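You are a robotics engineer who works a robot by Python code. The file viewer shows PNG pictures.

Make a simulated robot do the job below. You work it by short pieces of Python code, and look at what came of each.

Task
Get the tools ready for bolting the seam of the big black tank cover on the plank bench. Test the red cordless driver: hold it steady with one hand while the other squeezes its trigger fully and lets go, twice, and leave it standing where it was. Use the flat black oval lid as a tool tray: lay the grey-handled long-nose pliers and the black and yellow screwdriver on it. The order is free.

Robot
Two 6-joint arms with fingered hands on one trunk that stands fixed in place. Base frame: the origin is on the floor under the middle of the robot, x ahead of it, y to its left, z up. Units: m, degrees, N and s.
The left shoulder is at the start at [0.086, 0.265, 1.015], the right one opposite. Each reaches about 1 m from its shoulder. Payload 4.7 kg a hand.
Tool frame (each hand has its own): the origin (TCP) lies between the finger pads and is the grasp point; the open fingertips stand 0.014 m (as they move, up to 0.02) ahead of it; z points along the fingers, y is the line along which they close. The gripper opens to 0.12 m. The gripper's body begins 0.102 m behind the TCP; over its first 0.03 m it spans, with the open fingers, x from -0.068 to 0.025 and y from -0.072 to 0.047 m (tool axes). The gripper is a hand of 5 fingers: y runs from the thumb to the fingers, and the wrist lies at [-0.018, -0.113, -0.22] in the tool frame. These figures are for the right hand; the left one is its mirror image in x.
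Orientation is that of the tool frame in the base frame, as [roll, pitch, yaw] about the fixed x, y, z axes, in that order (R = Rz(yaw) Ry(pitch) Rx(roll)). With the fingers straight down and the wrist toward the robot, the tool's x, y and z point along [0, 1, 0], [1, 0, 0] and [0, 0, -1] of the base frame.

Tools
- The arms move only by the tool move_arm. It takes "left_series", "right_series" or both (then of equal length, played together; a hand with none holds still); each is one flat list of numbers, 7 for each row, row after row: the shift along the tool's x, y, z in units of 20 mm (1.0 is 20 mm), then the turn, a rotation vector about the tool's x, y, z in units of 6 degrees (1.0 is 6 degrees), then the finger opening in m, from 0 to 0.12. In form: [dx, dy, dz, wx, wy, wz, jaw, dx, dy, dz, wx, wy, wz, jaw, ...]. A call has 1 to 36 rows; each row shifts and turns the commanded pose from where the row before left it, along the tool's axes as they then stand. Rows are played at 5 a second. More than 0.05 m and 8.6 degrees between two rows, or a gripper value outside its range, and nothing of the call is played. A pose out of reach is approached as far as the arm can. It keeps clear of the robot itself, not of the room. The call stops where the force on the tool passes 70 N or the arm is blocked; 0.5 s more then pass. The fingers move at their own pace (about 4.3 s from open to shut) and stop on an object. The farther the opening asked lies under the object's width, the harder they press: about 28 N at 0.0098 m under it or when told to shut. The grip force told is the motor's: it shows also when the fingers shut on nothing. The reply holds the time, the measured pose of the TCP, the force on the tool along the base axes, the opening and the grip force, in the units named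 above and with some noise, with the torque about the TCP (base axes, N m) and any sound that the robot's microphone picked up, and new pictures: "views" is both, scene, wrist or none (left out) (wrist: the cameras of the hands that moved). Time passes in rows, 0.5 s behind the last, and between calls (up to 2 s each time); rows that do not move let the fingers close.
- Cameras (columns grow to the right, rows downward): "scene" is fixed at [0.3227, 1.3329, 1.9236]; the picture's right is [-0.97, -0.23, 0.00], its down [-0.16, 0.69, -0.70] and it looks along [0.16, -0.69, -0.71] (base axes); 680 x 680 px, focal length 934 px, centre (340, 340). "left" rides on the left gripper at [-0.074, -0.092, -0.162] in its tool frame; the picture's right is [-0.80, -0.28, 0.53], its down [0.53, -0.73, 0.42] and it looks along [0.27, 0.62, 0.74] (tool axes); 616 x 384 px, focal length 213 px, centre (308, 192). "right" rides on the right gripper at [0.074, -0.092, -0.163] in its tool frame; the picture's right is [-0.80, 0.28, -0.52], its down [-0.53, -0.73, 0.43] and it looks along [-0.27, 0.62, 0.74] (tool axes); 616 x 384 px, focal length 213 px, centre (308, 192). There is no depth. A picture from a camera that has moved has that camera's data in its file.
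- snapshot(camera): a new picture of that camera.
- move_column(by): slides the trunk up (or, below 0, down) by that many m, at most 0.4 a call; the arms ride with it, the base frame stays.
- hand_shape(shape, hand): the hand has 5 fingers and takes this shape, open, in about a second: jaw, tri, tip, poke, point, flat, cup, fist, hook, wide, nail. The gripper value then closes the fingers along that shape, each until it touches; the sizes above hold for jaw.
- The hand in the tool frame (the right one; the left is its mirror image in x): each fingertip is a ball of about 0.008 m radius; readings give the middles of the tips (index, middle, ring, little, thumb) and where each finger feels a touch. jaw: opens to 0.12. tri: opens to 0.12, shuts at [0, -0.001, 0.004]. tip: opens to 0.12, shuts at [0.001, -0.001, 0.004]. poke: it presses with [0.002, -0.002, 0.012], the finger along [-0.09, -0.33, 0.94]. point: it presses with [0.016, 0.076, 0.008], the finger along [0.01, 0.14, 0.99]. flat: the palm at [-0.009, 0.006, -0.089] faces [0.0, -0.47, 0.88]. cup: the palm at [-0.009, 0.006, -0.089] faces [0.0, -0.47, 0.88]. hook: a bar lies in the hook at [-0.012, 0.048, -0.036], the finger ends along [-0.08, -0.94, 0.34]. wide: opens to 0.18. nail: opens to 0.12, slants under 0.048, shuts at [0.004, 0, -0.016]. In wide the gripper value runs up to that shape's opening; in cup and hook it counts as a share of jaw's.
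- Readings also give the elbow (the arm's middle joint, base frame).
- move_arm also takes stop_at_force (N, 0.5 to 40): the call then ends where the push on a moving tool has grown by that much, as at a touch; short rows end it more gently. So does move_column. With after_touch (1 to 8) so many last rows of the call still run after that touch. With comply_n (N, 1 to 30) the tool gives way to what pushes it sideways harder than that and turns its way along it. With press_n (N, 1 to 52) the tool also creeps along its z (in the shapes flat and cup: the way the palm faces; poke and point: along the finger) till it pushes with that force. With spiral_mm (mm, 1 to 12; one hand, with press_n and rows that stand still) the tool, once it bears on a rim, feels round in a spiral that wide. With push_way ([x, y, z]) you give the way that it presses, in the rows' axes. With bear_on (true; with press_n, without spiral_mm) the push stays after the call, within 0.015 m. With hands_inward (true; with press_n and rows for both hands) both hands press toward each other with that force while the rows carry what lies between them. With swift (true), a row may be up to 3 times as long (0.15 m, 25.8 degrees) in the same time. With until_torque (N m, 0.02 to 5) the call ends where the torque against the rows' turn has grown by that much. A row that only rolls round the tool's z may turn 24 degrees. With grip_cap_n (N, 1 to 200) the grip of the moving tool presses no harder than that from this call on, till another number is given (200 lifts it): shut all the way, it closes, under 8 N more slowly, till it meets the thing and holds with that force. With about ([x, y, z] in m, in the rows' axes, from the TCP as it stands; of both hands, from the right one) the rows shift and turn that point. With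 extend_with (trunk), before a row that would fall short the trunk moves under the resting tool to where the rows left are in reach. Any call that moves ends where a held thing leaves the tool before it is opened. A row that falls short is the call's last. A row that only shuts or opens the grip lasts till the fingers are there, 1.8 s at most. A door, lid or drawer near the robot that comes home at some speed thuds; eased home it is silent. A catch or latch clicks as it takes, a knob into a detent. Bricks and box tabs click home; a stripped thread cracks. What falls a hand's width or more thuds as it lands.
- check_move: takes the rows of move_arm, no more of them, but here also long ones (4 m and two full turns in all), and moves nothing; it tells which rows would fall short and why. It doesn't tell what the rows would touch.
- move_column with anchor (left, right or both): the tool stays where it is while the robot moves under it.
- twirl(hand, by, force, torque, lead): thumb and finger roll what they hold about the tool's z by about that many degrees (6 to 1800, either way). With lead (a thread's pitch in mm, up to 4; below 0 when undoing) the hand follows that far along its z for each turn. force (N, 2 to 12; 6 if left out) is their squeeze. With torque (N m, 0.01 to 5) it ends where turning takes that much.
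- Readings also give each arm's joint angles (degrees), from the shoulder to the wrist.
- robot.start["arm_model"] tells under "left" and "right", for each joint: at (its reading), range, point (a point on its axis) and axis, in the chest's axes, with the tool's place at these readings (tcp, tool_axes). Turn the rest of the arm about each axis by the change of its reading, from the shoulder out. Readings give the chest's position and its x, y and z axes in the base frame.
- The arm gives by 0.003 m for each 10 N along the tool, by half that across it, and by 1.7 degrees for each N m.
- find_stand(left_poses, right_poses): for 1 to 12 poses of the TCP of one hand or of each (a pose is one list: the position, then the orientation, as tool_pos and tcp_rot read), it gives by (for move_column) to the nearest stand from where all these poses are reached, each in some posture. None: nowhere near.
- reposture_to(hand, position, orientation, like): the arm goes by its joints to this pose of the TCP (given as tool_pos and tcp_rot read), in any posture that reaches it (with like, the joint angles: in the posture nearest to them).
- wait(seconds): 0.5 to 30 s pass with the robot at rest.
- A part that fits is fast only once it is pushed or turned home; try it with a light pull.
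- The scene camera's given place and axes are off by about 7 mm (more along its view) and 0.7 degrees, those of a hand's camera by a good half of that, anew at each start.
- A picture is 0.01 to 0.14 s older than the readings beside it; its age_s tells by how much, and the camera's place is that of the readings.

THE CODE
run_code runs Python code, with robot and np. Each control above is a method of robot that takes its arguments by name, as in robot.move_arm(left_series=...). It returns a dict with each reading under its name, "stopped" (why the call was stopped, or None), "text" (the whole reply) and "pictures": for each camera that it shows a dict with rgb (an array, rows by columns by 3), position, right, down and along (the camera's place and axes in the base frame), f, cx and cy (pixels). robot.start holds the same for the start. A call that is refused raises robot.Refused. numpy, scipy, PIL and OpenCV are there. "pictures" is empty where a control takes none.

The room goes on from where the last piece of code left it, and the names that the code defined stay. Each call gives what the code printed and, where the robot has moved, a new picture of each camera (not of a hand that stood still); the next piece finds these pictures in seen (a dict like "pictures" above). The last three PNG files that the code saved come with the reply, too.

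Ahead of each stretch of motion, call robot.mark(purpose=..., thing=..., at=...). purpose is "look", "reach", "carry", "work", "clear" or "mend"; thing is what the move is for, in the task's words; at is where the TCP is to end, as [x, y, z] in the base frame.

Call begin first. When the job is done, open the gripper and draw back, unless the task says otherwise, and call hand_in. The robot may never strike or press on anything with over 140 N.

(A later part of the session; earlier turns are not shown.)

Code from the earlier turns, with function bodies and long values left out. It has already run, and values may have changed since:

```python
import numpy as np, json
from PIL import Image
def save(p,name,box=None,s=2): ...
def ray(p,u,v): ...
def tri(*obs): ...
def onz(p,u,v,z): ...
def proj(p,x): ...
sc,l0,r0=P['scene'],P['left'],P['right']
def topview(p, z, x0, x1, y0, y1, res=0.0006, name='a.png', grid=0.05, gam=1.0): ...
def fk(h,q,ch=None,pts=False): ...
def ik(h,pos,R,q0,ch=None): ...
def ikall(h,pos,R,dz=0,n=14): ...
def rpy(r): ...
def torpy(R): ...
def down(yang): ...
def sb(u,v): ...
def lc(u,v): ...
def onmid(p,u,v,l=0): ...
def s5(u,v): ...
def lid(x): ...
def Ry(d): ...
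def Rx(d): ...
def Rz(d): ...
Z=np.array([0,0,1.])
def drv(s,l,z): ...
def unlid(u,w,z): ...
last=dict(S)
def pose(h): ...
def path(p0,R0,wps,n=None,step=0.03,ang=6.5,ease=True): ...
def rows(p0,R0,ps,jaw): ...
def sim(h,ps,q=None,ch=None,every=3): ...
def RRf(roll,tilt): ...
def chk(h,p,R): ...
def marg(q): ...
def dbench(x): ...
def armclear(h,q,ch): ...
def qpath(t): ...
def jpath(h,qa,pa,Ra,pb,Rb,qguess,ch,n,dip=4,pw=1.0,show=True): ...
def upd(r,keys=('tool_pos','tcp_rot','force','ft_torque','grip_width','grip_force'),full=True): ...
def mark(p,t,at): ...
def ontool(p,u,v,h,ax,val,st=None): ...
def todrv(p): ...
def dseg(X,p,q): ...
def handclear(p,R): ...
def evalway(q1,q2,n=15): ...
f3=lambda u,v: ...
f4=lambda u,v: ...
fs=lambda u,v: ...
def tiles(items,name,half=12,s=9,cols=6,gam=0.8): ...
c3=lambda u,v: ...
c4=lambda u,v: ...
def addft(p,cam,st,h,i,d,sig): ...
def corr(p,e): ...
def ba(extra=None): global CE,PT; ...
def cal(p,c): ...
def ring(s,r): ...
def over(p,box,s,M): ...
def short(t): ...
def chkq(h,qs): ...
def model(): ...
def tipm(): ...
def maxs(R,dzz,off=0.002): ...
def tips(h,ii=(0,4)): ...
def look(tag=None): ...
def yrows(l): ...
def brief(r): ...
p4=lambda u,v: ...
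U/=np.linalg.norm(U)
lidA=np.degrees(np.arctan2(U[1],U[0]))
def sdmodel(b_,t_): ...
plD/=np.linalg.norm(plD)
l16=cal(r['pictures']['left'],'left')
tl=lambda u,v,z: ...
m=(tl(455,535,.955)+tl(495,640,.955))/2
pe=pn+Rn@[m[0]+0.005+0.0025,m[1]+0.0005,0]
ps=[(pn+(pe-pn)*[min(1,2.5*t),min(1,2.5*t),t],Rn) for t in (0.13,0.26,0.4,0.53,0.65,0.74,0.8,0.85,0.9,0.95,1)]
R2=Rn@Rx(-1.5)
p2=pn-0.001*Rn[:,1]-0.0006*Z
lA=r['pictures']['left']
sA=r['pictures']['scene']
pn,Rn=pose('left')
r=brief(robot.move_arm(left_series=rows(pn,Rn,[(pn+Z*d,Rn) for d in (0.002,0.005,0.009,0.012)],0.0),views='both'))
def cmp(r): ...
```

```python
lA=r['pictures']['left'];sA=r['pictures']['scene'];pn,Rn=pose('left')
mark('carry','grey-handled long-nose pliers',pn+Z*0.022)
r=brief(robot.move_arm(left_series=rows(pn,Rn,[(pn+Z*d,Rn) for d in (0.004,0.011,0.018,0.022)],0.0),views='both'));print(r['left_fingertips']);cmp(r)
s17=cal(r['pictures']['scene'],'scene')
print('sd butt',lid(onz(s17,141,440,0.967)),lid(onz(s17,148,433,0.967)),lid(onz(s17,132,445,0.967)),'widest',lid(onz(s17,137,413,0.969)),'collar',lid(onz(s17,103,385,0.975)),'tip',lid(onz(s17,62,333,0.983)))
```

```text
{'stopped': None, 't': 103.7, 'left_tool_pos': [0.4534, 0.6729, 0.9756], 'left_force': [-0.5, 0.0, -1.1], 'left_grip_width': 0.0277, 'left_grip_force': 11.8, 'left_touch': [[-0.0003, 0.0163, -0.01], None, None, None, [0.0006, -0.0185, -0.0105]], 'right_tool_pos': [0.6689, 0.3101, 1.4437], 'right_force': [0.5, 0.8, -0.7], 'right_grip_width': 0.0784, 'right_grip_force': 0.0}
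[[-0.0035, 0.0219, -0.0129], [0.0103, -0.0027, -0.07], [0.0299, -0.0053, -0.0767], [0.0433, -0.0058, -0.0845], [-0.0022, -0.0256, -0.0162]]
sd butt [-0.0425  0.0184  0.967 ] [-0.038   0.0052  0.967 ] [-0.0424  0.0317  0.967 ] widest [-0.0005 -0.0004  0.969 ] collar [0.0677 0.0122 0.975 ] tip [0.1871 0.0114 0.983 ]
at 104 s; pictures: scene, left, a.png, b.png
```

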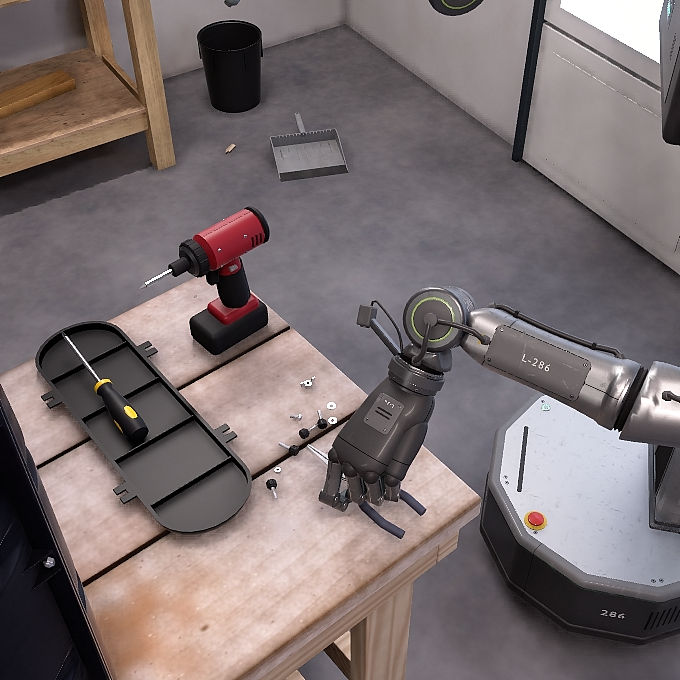

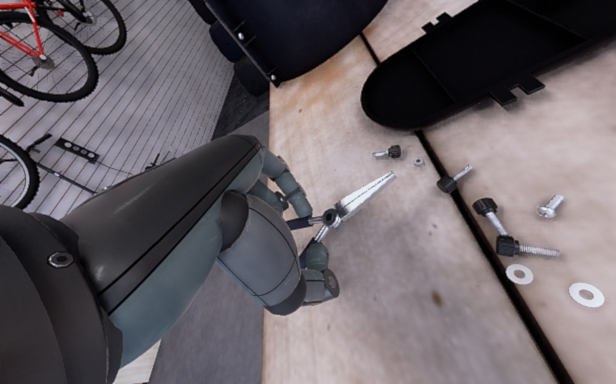

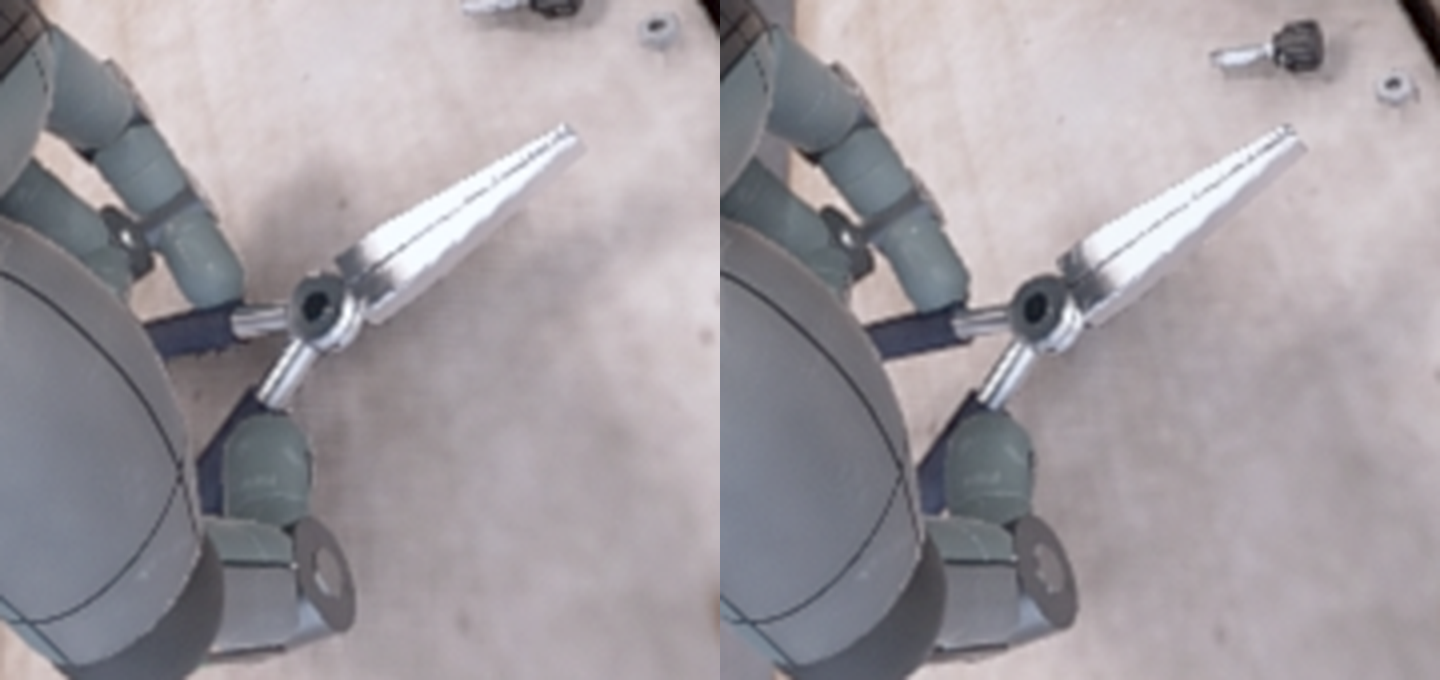

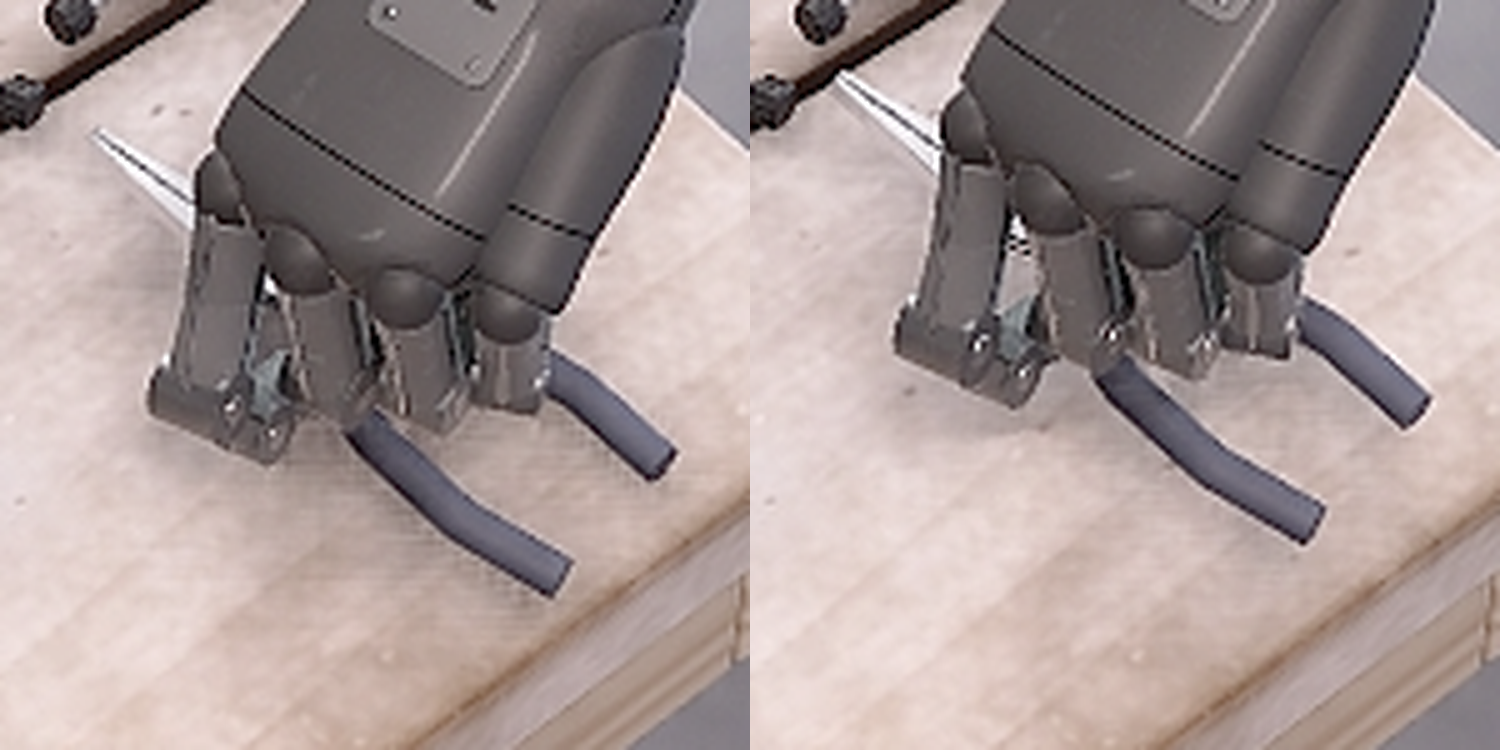

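```python
pn,Rn=pose('left');ch=np.array(last['chest position'])
hA=np.degrees(np.arctan2(-Rn[1,0],-Rn[0,0]));print(hA)
Rp2=Rz(lidA-7-hA)@Rn@Ry(4);pp2=unlid(-0.094,-0.011,0.955)
pc=path(pn,Rn,[(pn+Z*0.01+0.02*plD,Rn),(pp2+Z*0.03,Rp2),(pp2+Z*0.016,Rp2)],step=0.017)
LS=rows(pn,Rn,pc,0.0);c=robot.check_move(left_series=LS)['text'];print(len(pc),c,np.min([handclear(*x) for x in pc],0))
if c.startswith('every'):
    mark('carry','grey-handled long-nose pliers',pp2)
    r=brief(robot.move_arm(left_series=LS,views='both'));print(lid(pose('left')[0]))
    Image.fromarray(over(r['pictures']['left'],(200,80,520,384),4,[])).save('a.png')
    Image.fromarray(over(r['pictures']['scene'],(90,380,290,560),6,[])).save('b.png')
```

```text
-26.19999999999998
18 every row is in reach
left fingertips at the last pose, as now bent (base frame): [[0.711, 0.668, 0.985], [0.685, 0.656, 1.041], [0.67, 0.668, 1.049], [0.66, 0.677, 1.057], [0.677, 0.635, 0.986]] [ 0.0366 -0.0148  0.2935  0.1072]
{'stopped': None, 't': 107.7, 'left_tool_pos': [0.6909, 0.6554, 0.9693], 'left_force': [-0.1, 0.0, -1.4], 'left_grip_width': 0.0277, 'left_grip_force': 11.6, 'left_touch': [[0.0004, 0.0169, -0.0092], None, None, None, [-0.0001, -0.0179, -0.0116]], 'right_tool_pos': [0.6689, 0.3101, 1.4438], 'right_force': [-0.3, 0.6, 0.2], 'right_grip_width': 0.0784, 'right_grip_force': 0.1}
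[-0.0951 -0.0126  0.9693]
at 108 s; pictures: scene, left, a.png, b.png
```

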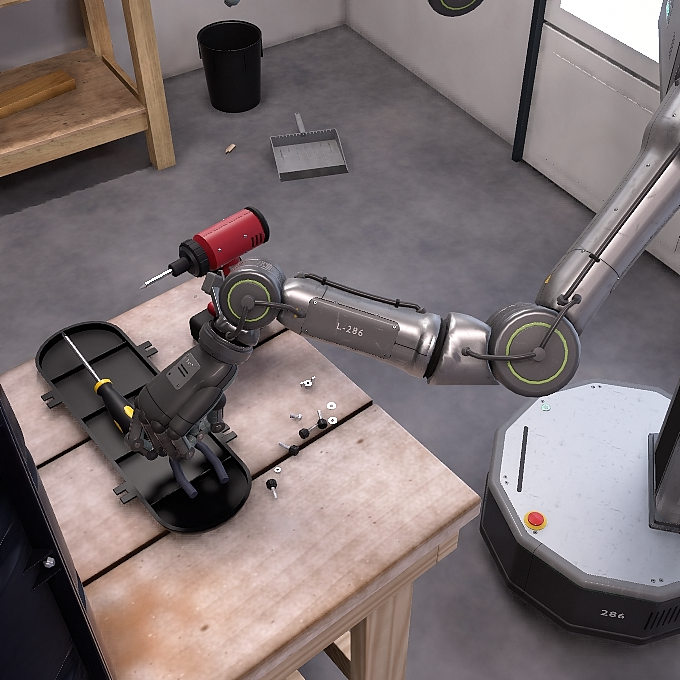

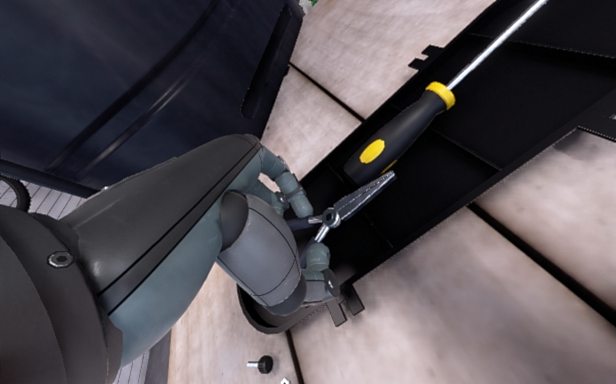

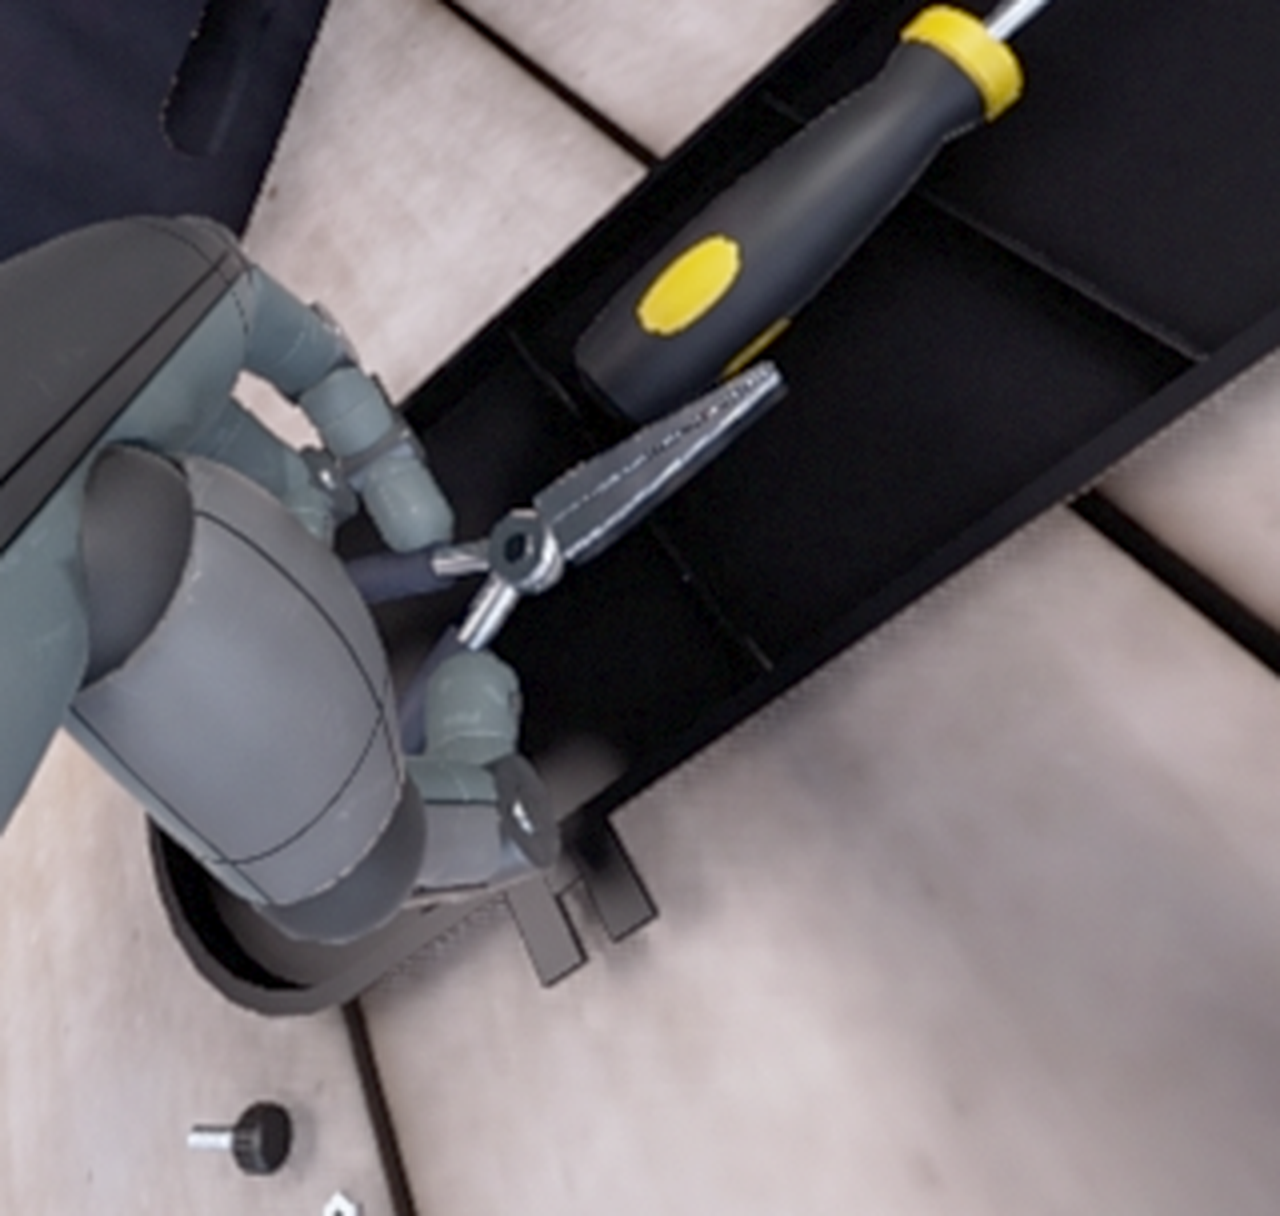

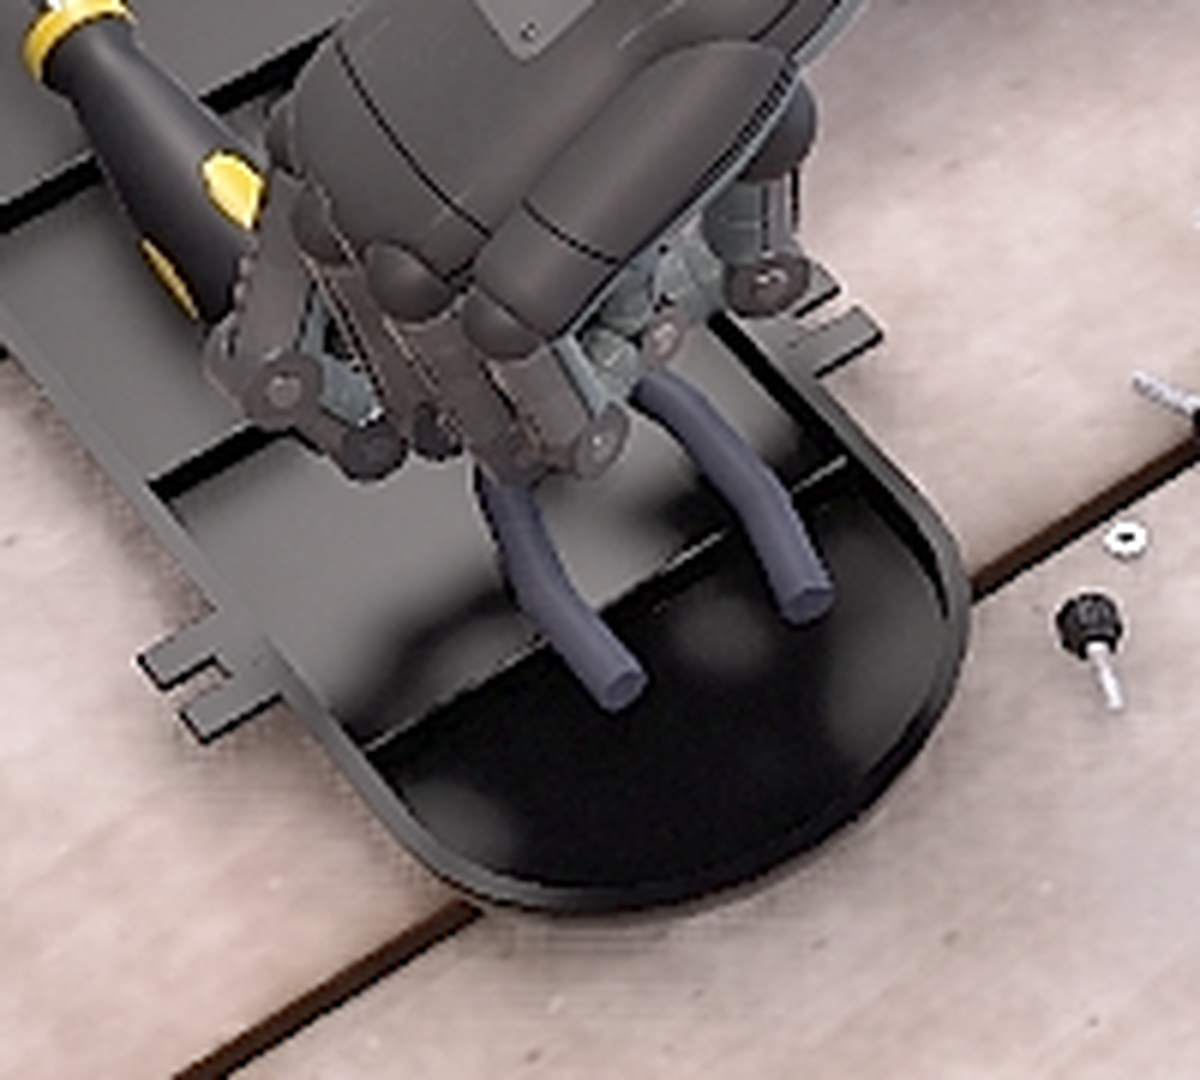

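```python
pn,Rn=pose('left');pe=pn+0.001*U;pe[2]=0.951
ps=[(pn+(pe-pn)*t,Rn) for t in (0.2,0.4,0.55,0.66,0.75,0.84,0.92,1)]
r=brief(robot.move_arm(left_series=rows(pn,Rn,ps,0.0),stop_at_force=2.5))
pn,Rn=pose('left')
if r['stopped'] and 'force' in r['stopped'] and pn[2]<0.96:
    pe=pn+Z*0.13-0.07*U
    mark('clear','grey-handled long-nose pliers',pe)
    ps=[(pn,Rn)]*5+[(pn+Z*0.004,Rn)]+path(pn+Z*0.004,Rn,[(pn+Z*0.045,Rn),(pe,Rn)],step=0.02)
    LS=rows(pn,Rn,ps,[0.026,0.031,0.036,0.041]+[0.045]*(len(ps)-4))
    c=robot.check_move(left_series=LS)['text'];print(c)
    if c.startswith('every'):
        r=brief(robot.move_arm(left_series=LS,views='both'))
        Image.fromarray(over(r['pictures']['left'],(200,60,616,384),3,[])).save('a.png')
        Image.fromarray(np.hstack([over(sc,(20,190,350,560),3,[]),over(r['pictures']['scene'],(20,190,350,560),3,[])])).save('b.png')
        Image.fromarray(over(robot.snapshot(camera='right')['pictures']['right'],(0,200,200,384),5,[])).save('c.png')
```

```text
{'stopped': "stopped in row 8 (left hand): the force on the tool changed by as much as was asked; the commanded pose now lies on the row's line, as far along as the tool got", 't': 110.0, 'left_tool_pos': [0.6956, 0.6529, 0.9558], 'left_force': [1.0, 0.6, -0.6], 'left_grip_width': 0.0274, 'left_grip_force': 12.2, 'left_touch': [[-0.0009, 0.0177, -0.0112], None, None, None, [-0.0011, -0.0177, -0.0129]], 'right_tool_pos': [0.6689, 0.3101, 1.4438], 'right_force': [0.4, 0.6, 0.5], 'right_grip_width': 0.0784, 'right_grip_force': 0.0}
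every row is in reach
left fingertips at the last pose, as now bent (base frame): [[0.657, 0.711, 1.1], [0.631, 0.699, 1.156], [0.616, 0.711, 1.164], [0.606, 0.72, 1.172], [0.624, 0.679, 1.101]]
{'stopped': None, 't': 114.6, 'left_tool_pos': [0.6385, 0.6979, 1.0875], 'left_force': [0.5, -0.7, -0.6], 'left_grip_width': 0.0448, 'left_grip_force': 0.0, 'right_tool_pos': [0.6691, 0.3099, 1.4437], 'right_force': [0.1, 0.3, 0.3], 'right_grip_width': 0.0784, 'right_grip_force': 0.0}
at 115 s; pictures: scene, left, a.png, b.png, c.png
```

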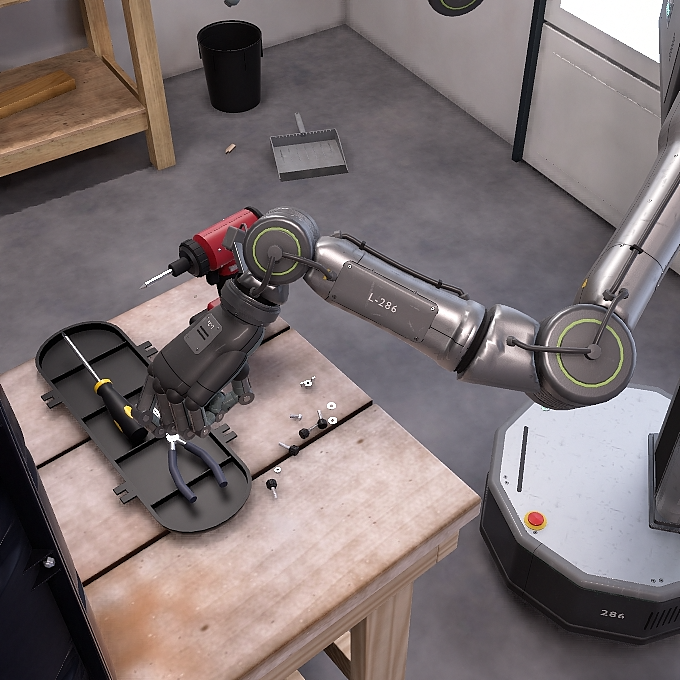

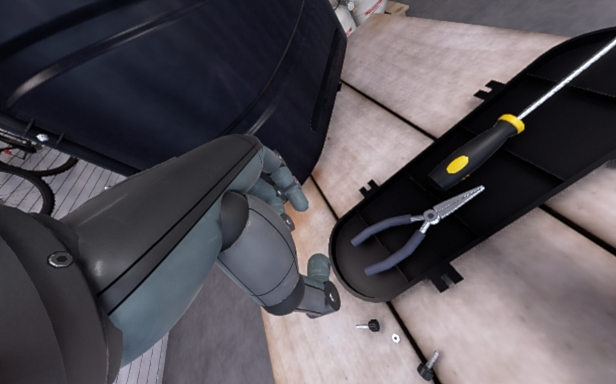

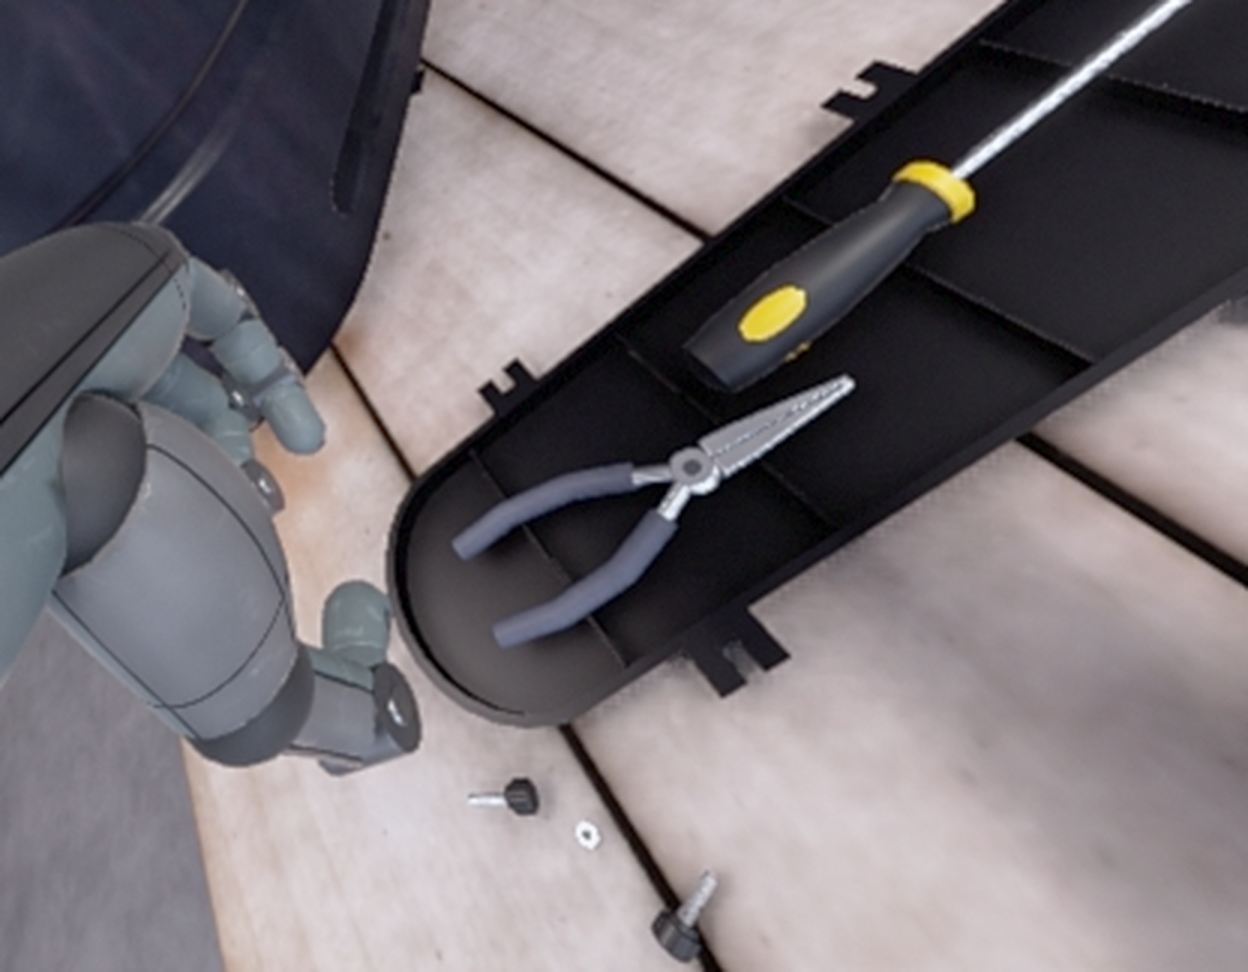

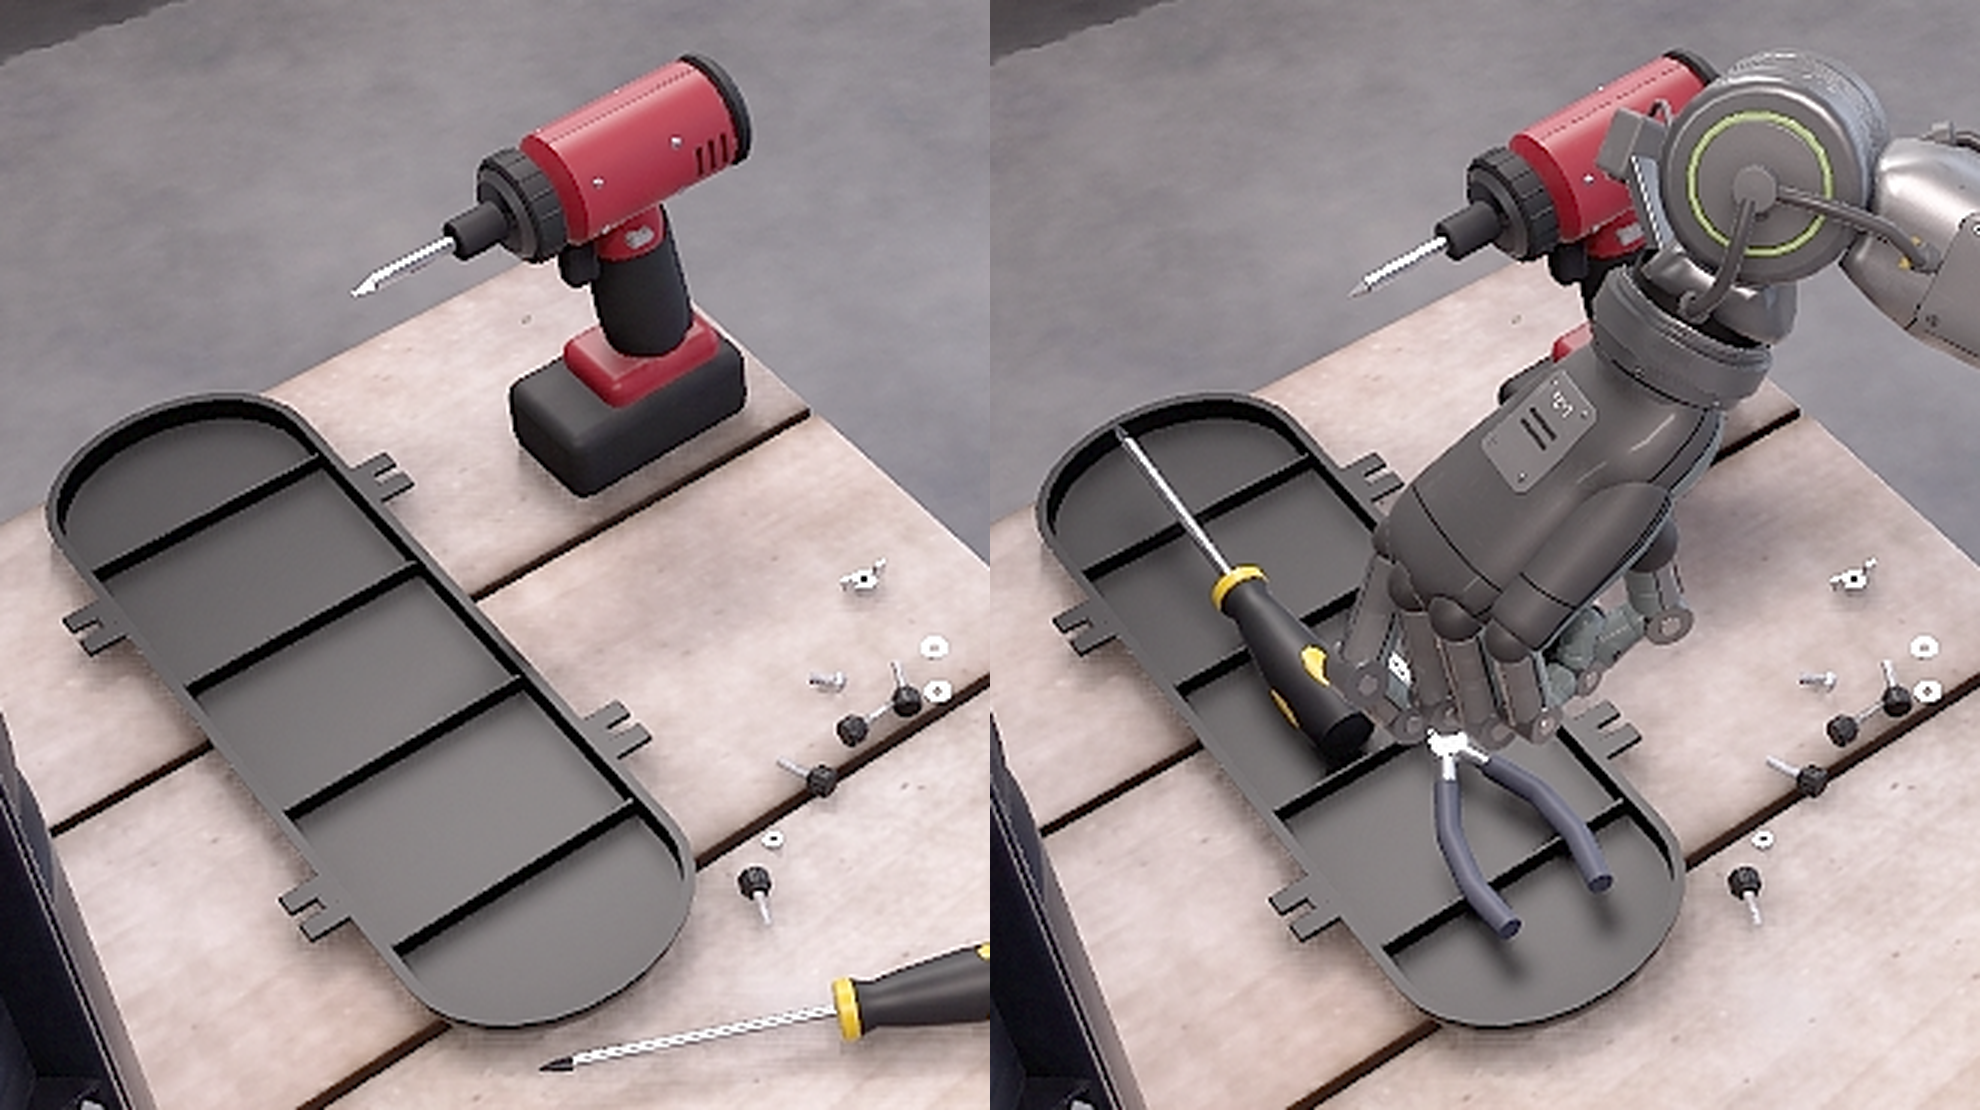

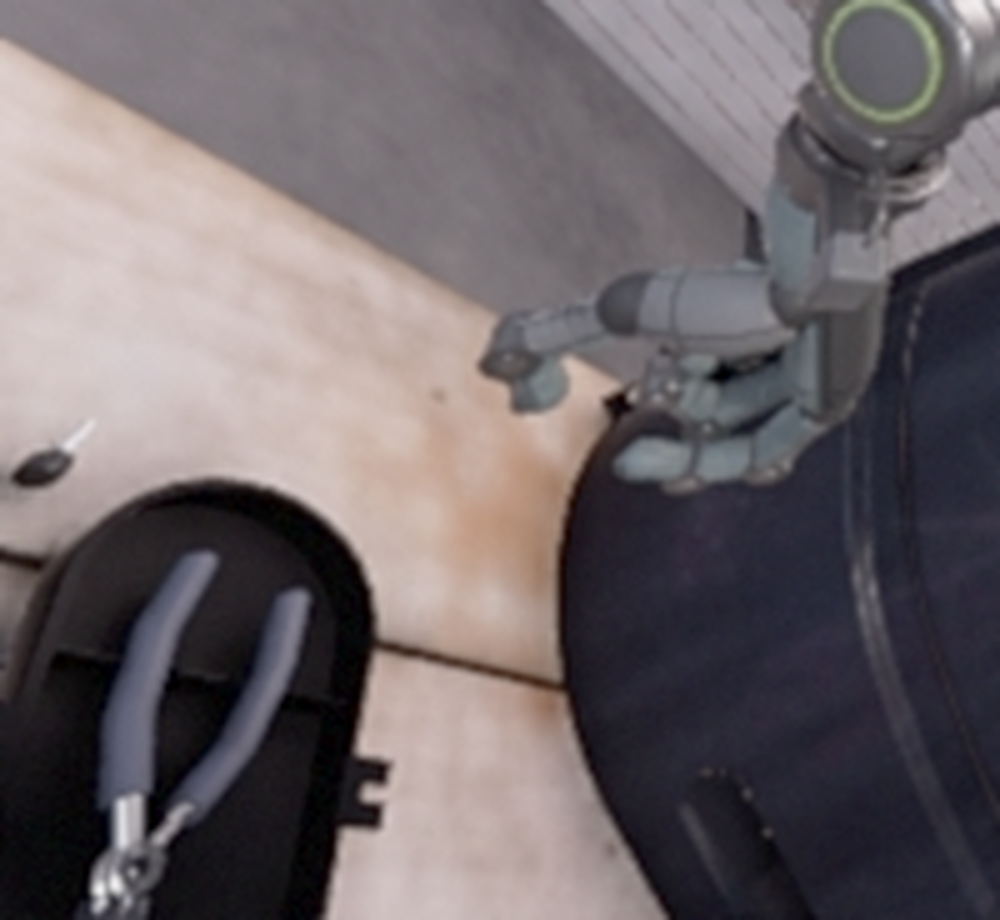

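```python
pn,Rn=pose('left');pe=pn+np.array([-0.10,-0.02,0.03])
ps=path(pn,Rn,[(pe,Rn)],n=9);LS=rows(pn,Rn,ps,0.1)
c=robot.check_move(left_series=LS)['text'];print(c)
if c.startswith('every'):
    mark('clear','flat black oval lid',pe)
    r=brief(robot.move_arm(left_series=LS,views='scene'))
    Image.fromarray(np.hstack([over(sc,(20,190,350,560),3,[]),over(r['pictures']['scene'],(20,190,350,560),3,[])])).save('b.png')
```

```text
every row is in reach
left fingertips at the last pose, as now bent (base frame): [[0.563, 0.698, 1.131], [0.53, 0.679, 1.171], [0.514, 0.69, 1.183], [0.503, 0.697, 1.191], [0.516, 0.654, 1.13]]
{'stopped': None, 't': 117.0, 'left_tool_pos': [0.5391, 0.6794, 1.1138], 'left_force': [0.0, -0.1, 0.7], 'left_grip_width': 0.1009, 'left_grip_force': 0.0, 'right_tool_pos': [0.6689, 0.31, 1.4437], 'right_force': [-0.7, -0.6, -0.2], 'right_grip_width': 0.0784, 'right_grip_force': 0.1}
at 117 s; pictures: scene, left, b.png
```

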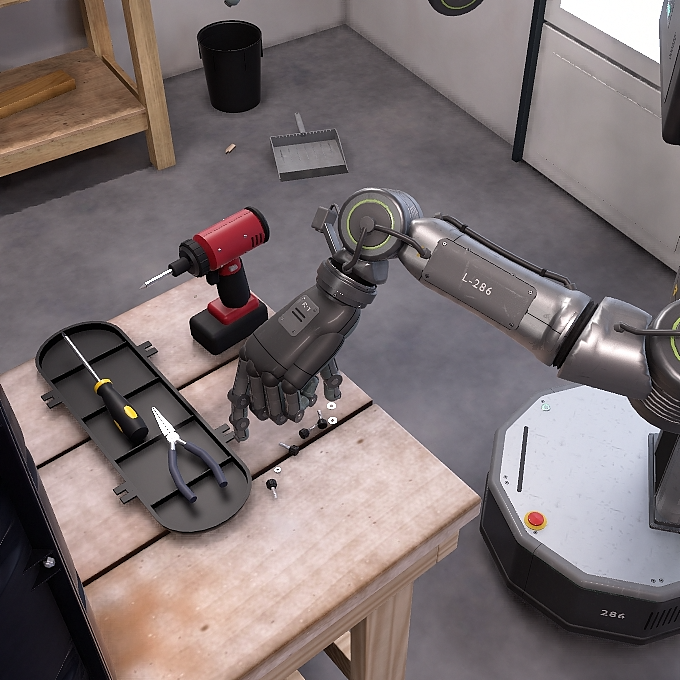

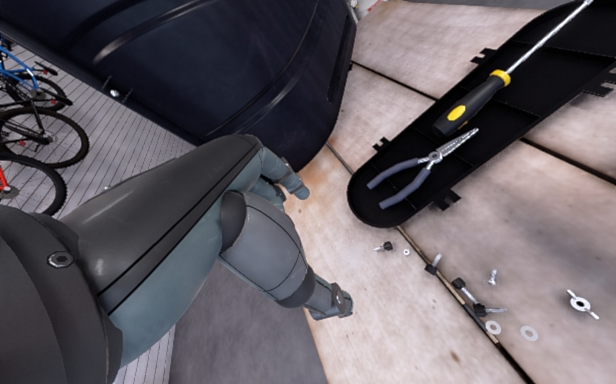

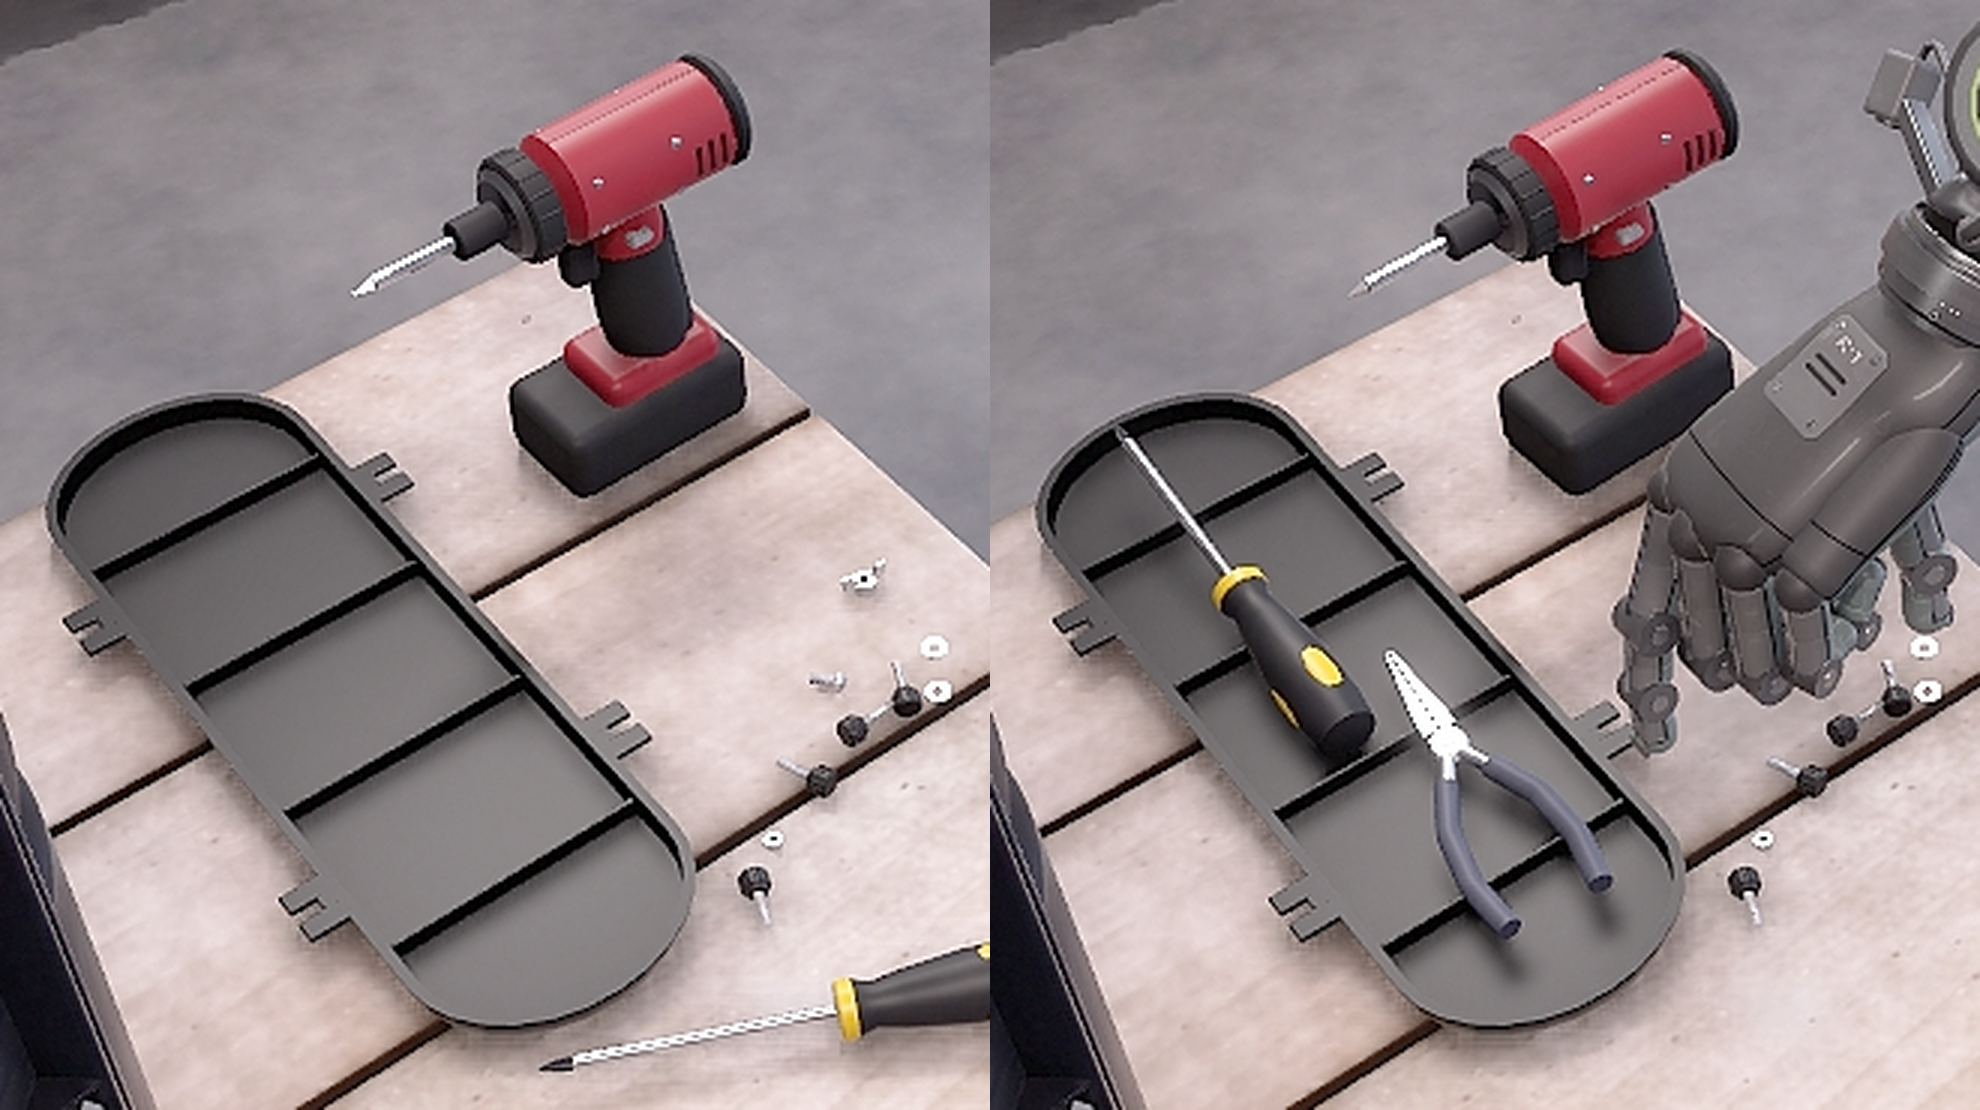

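Request:
hand_in()

```text
Handed in.
```

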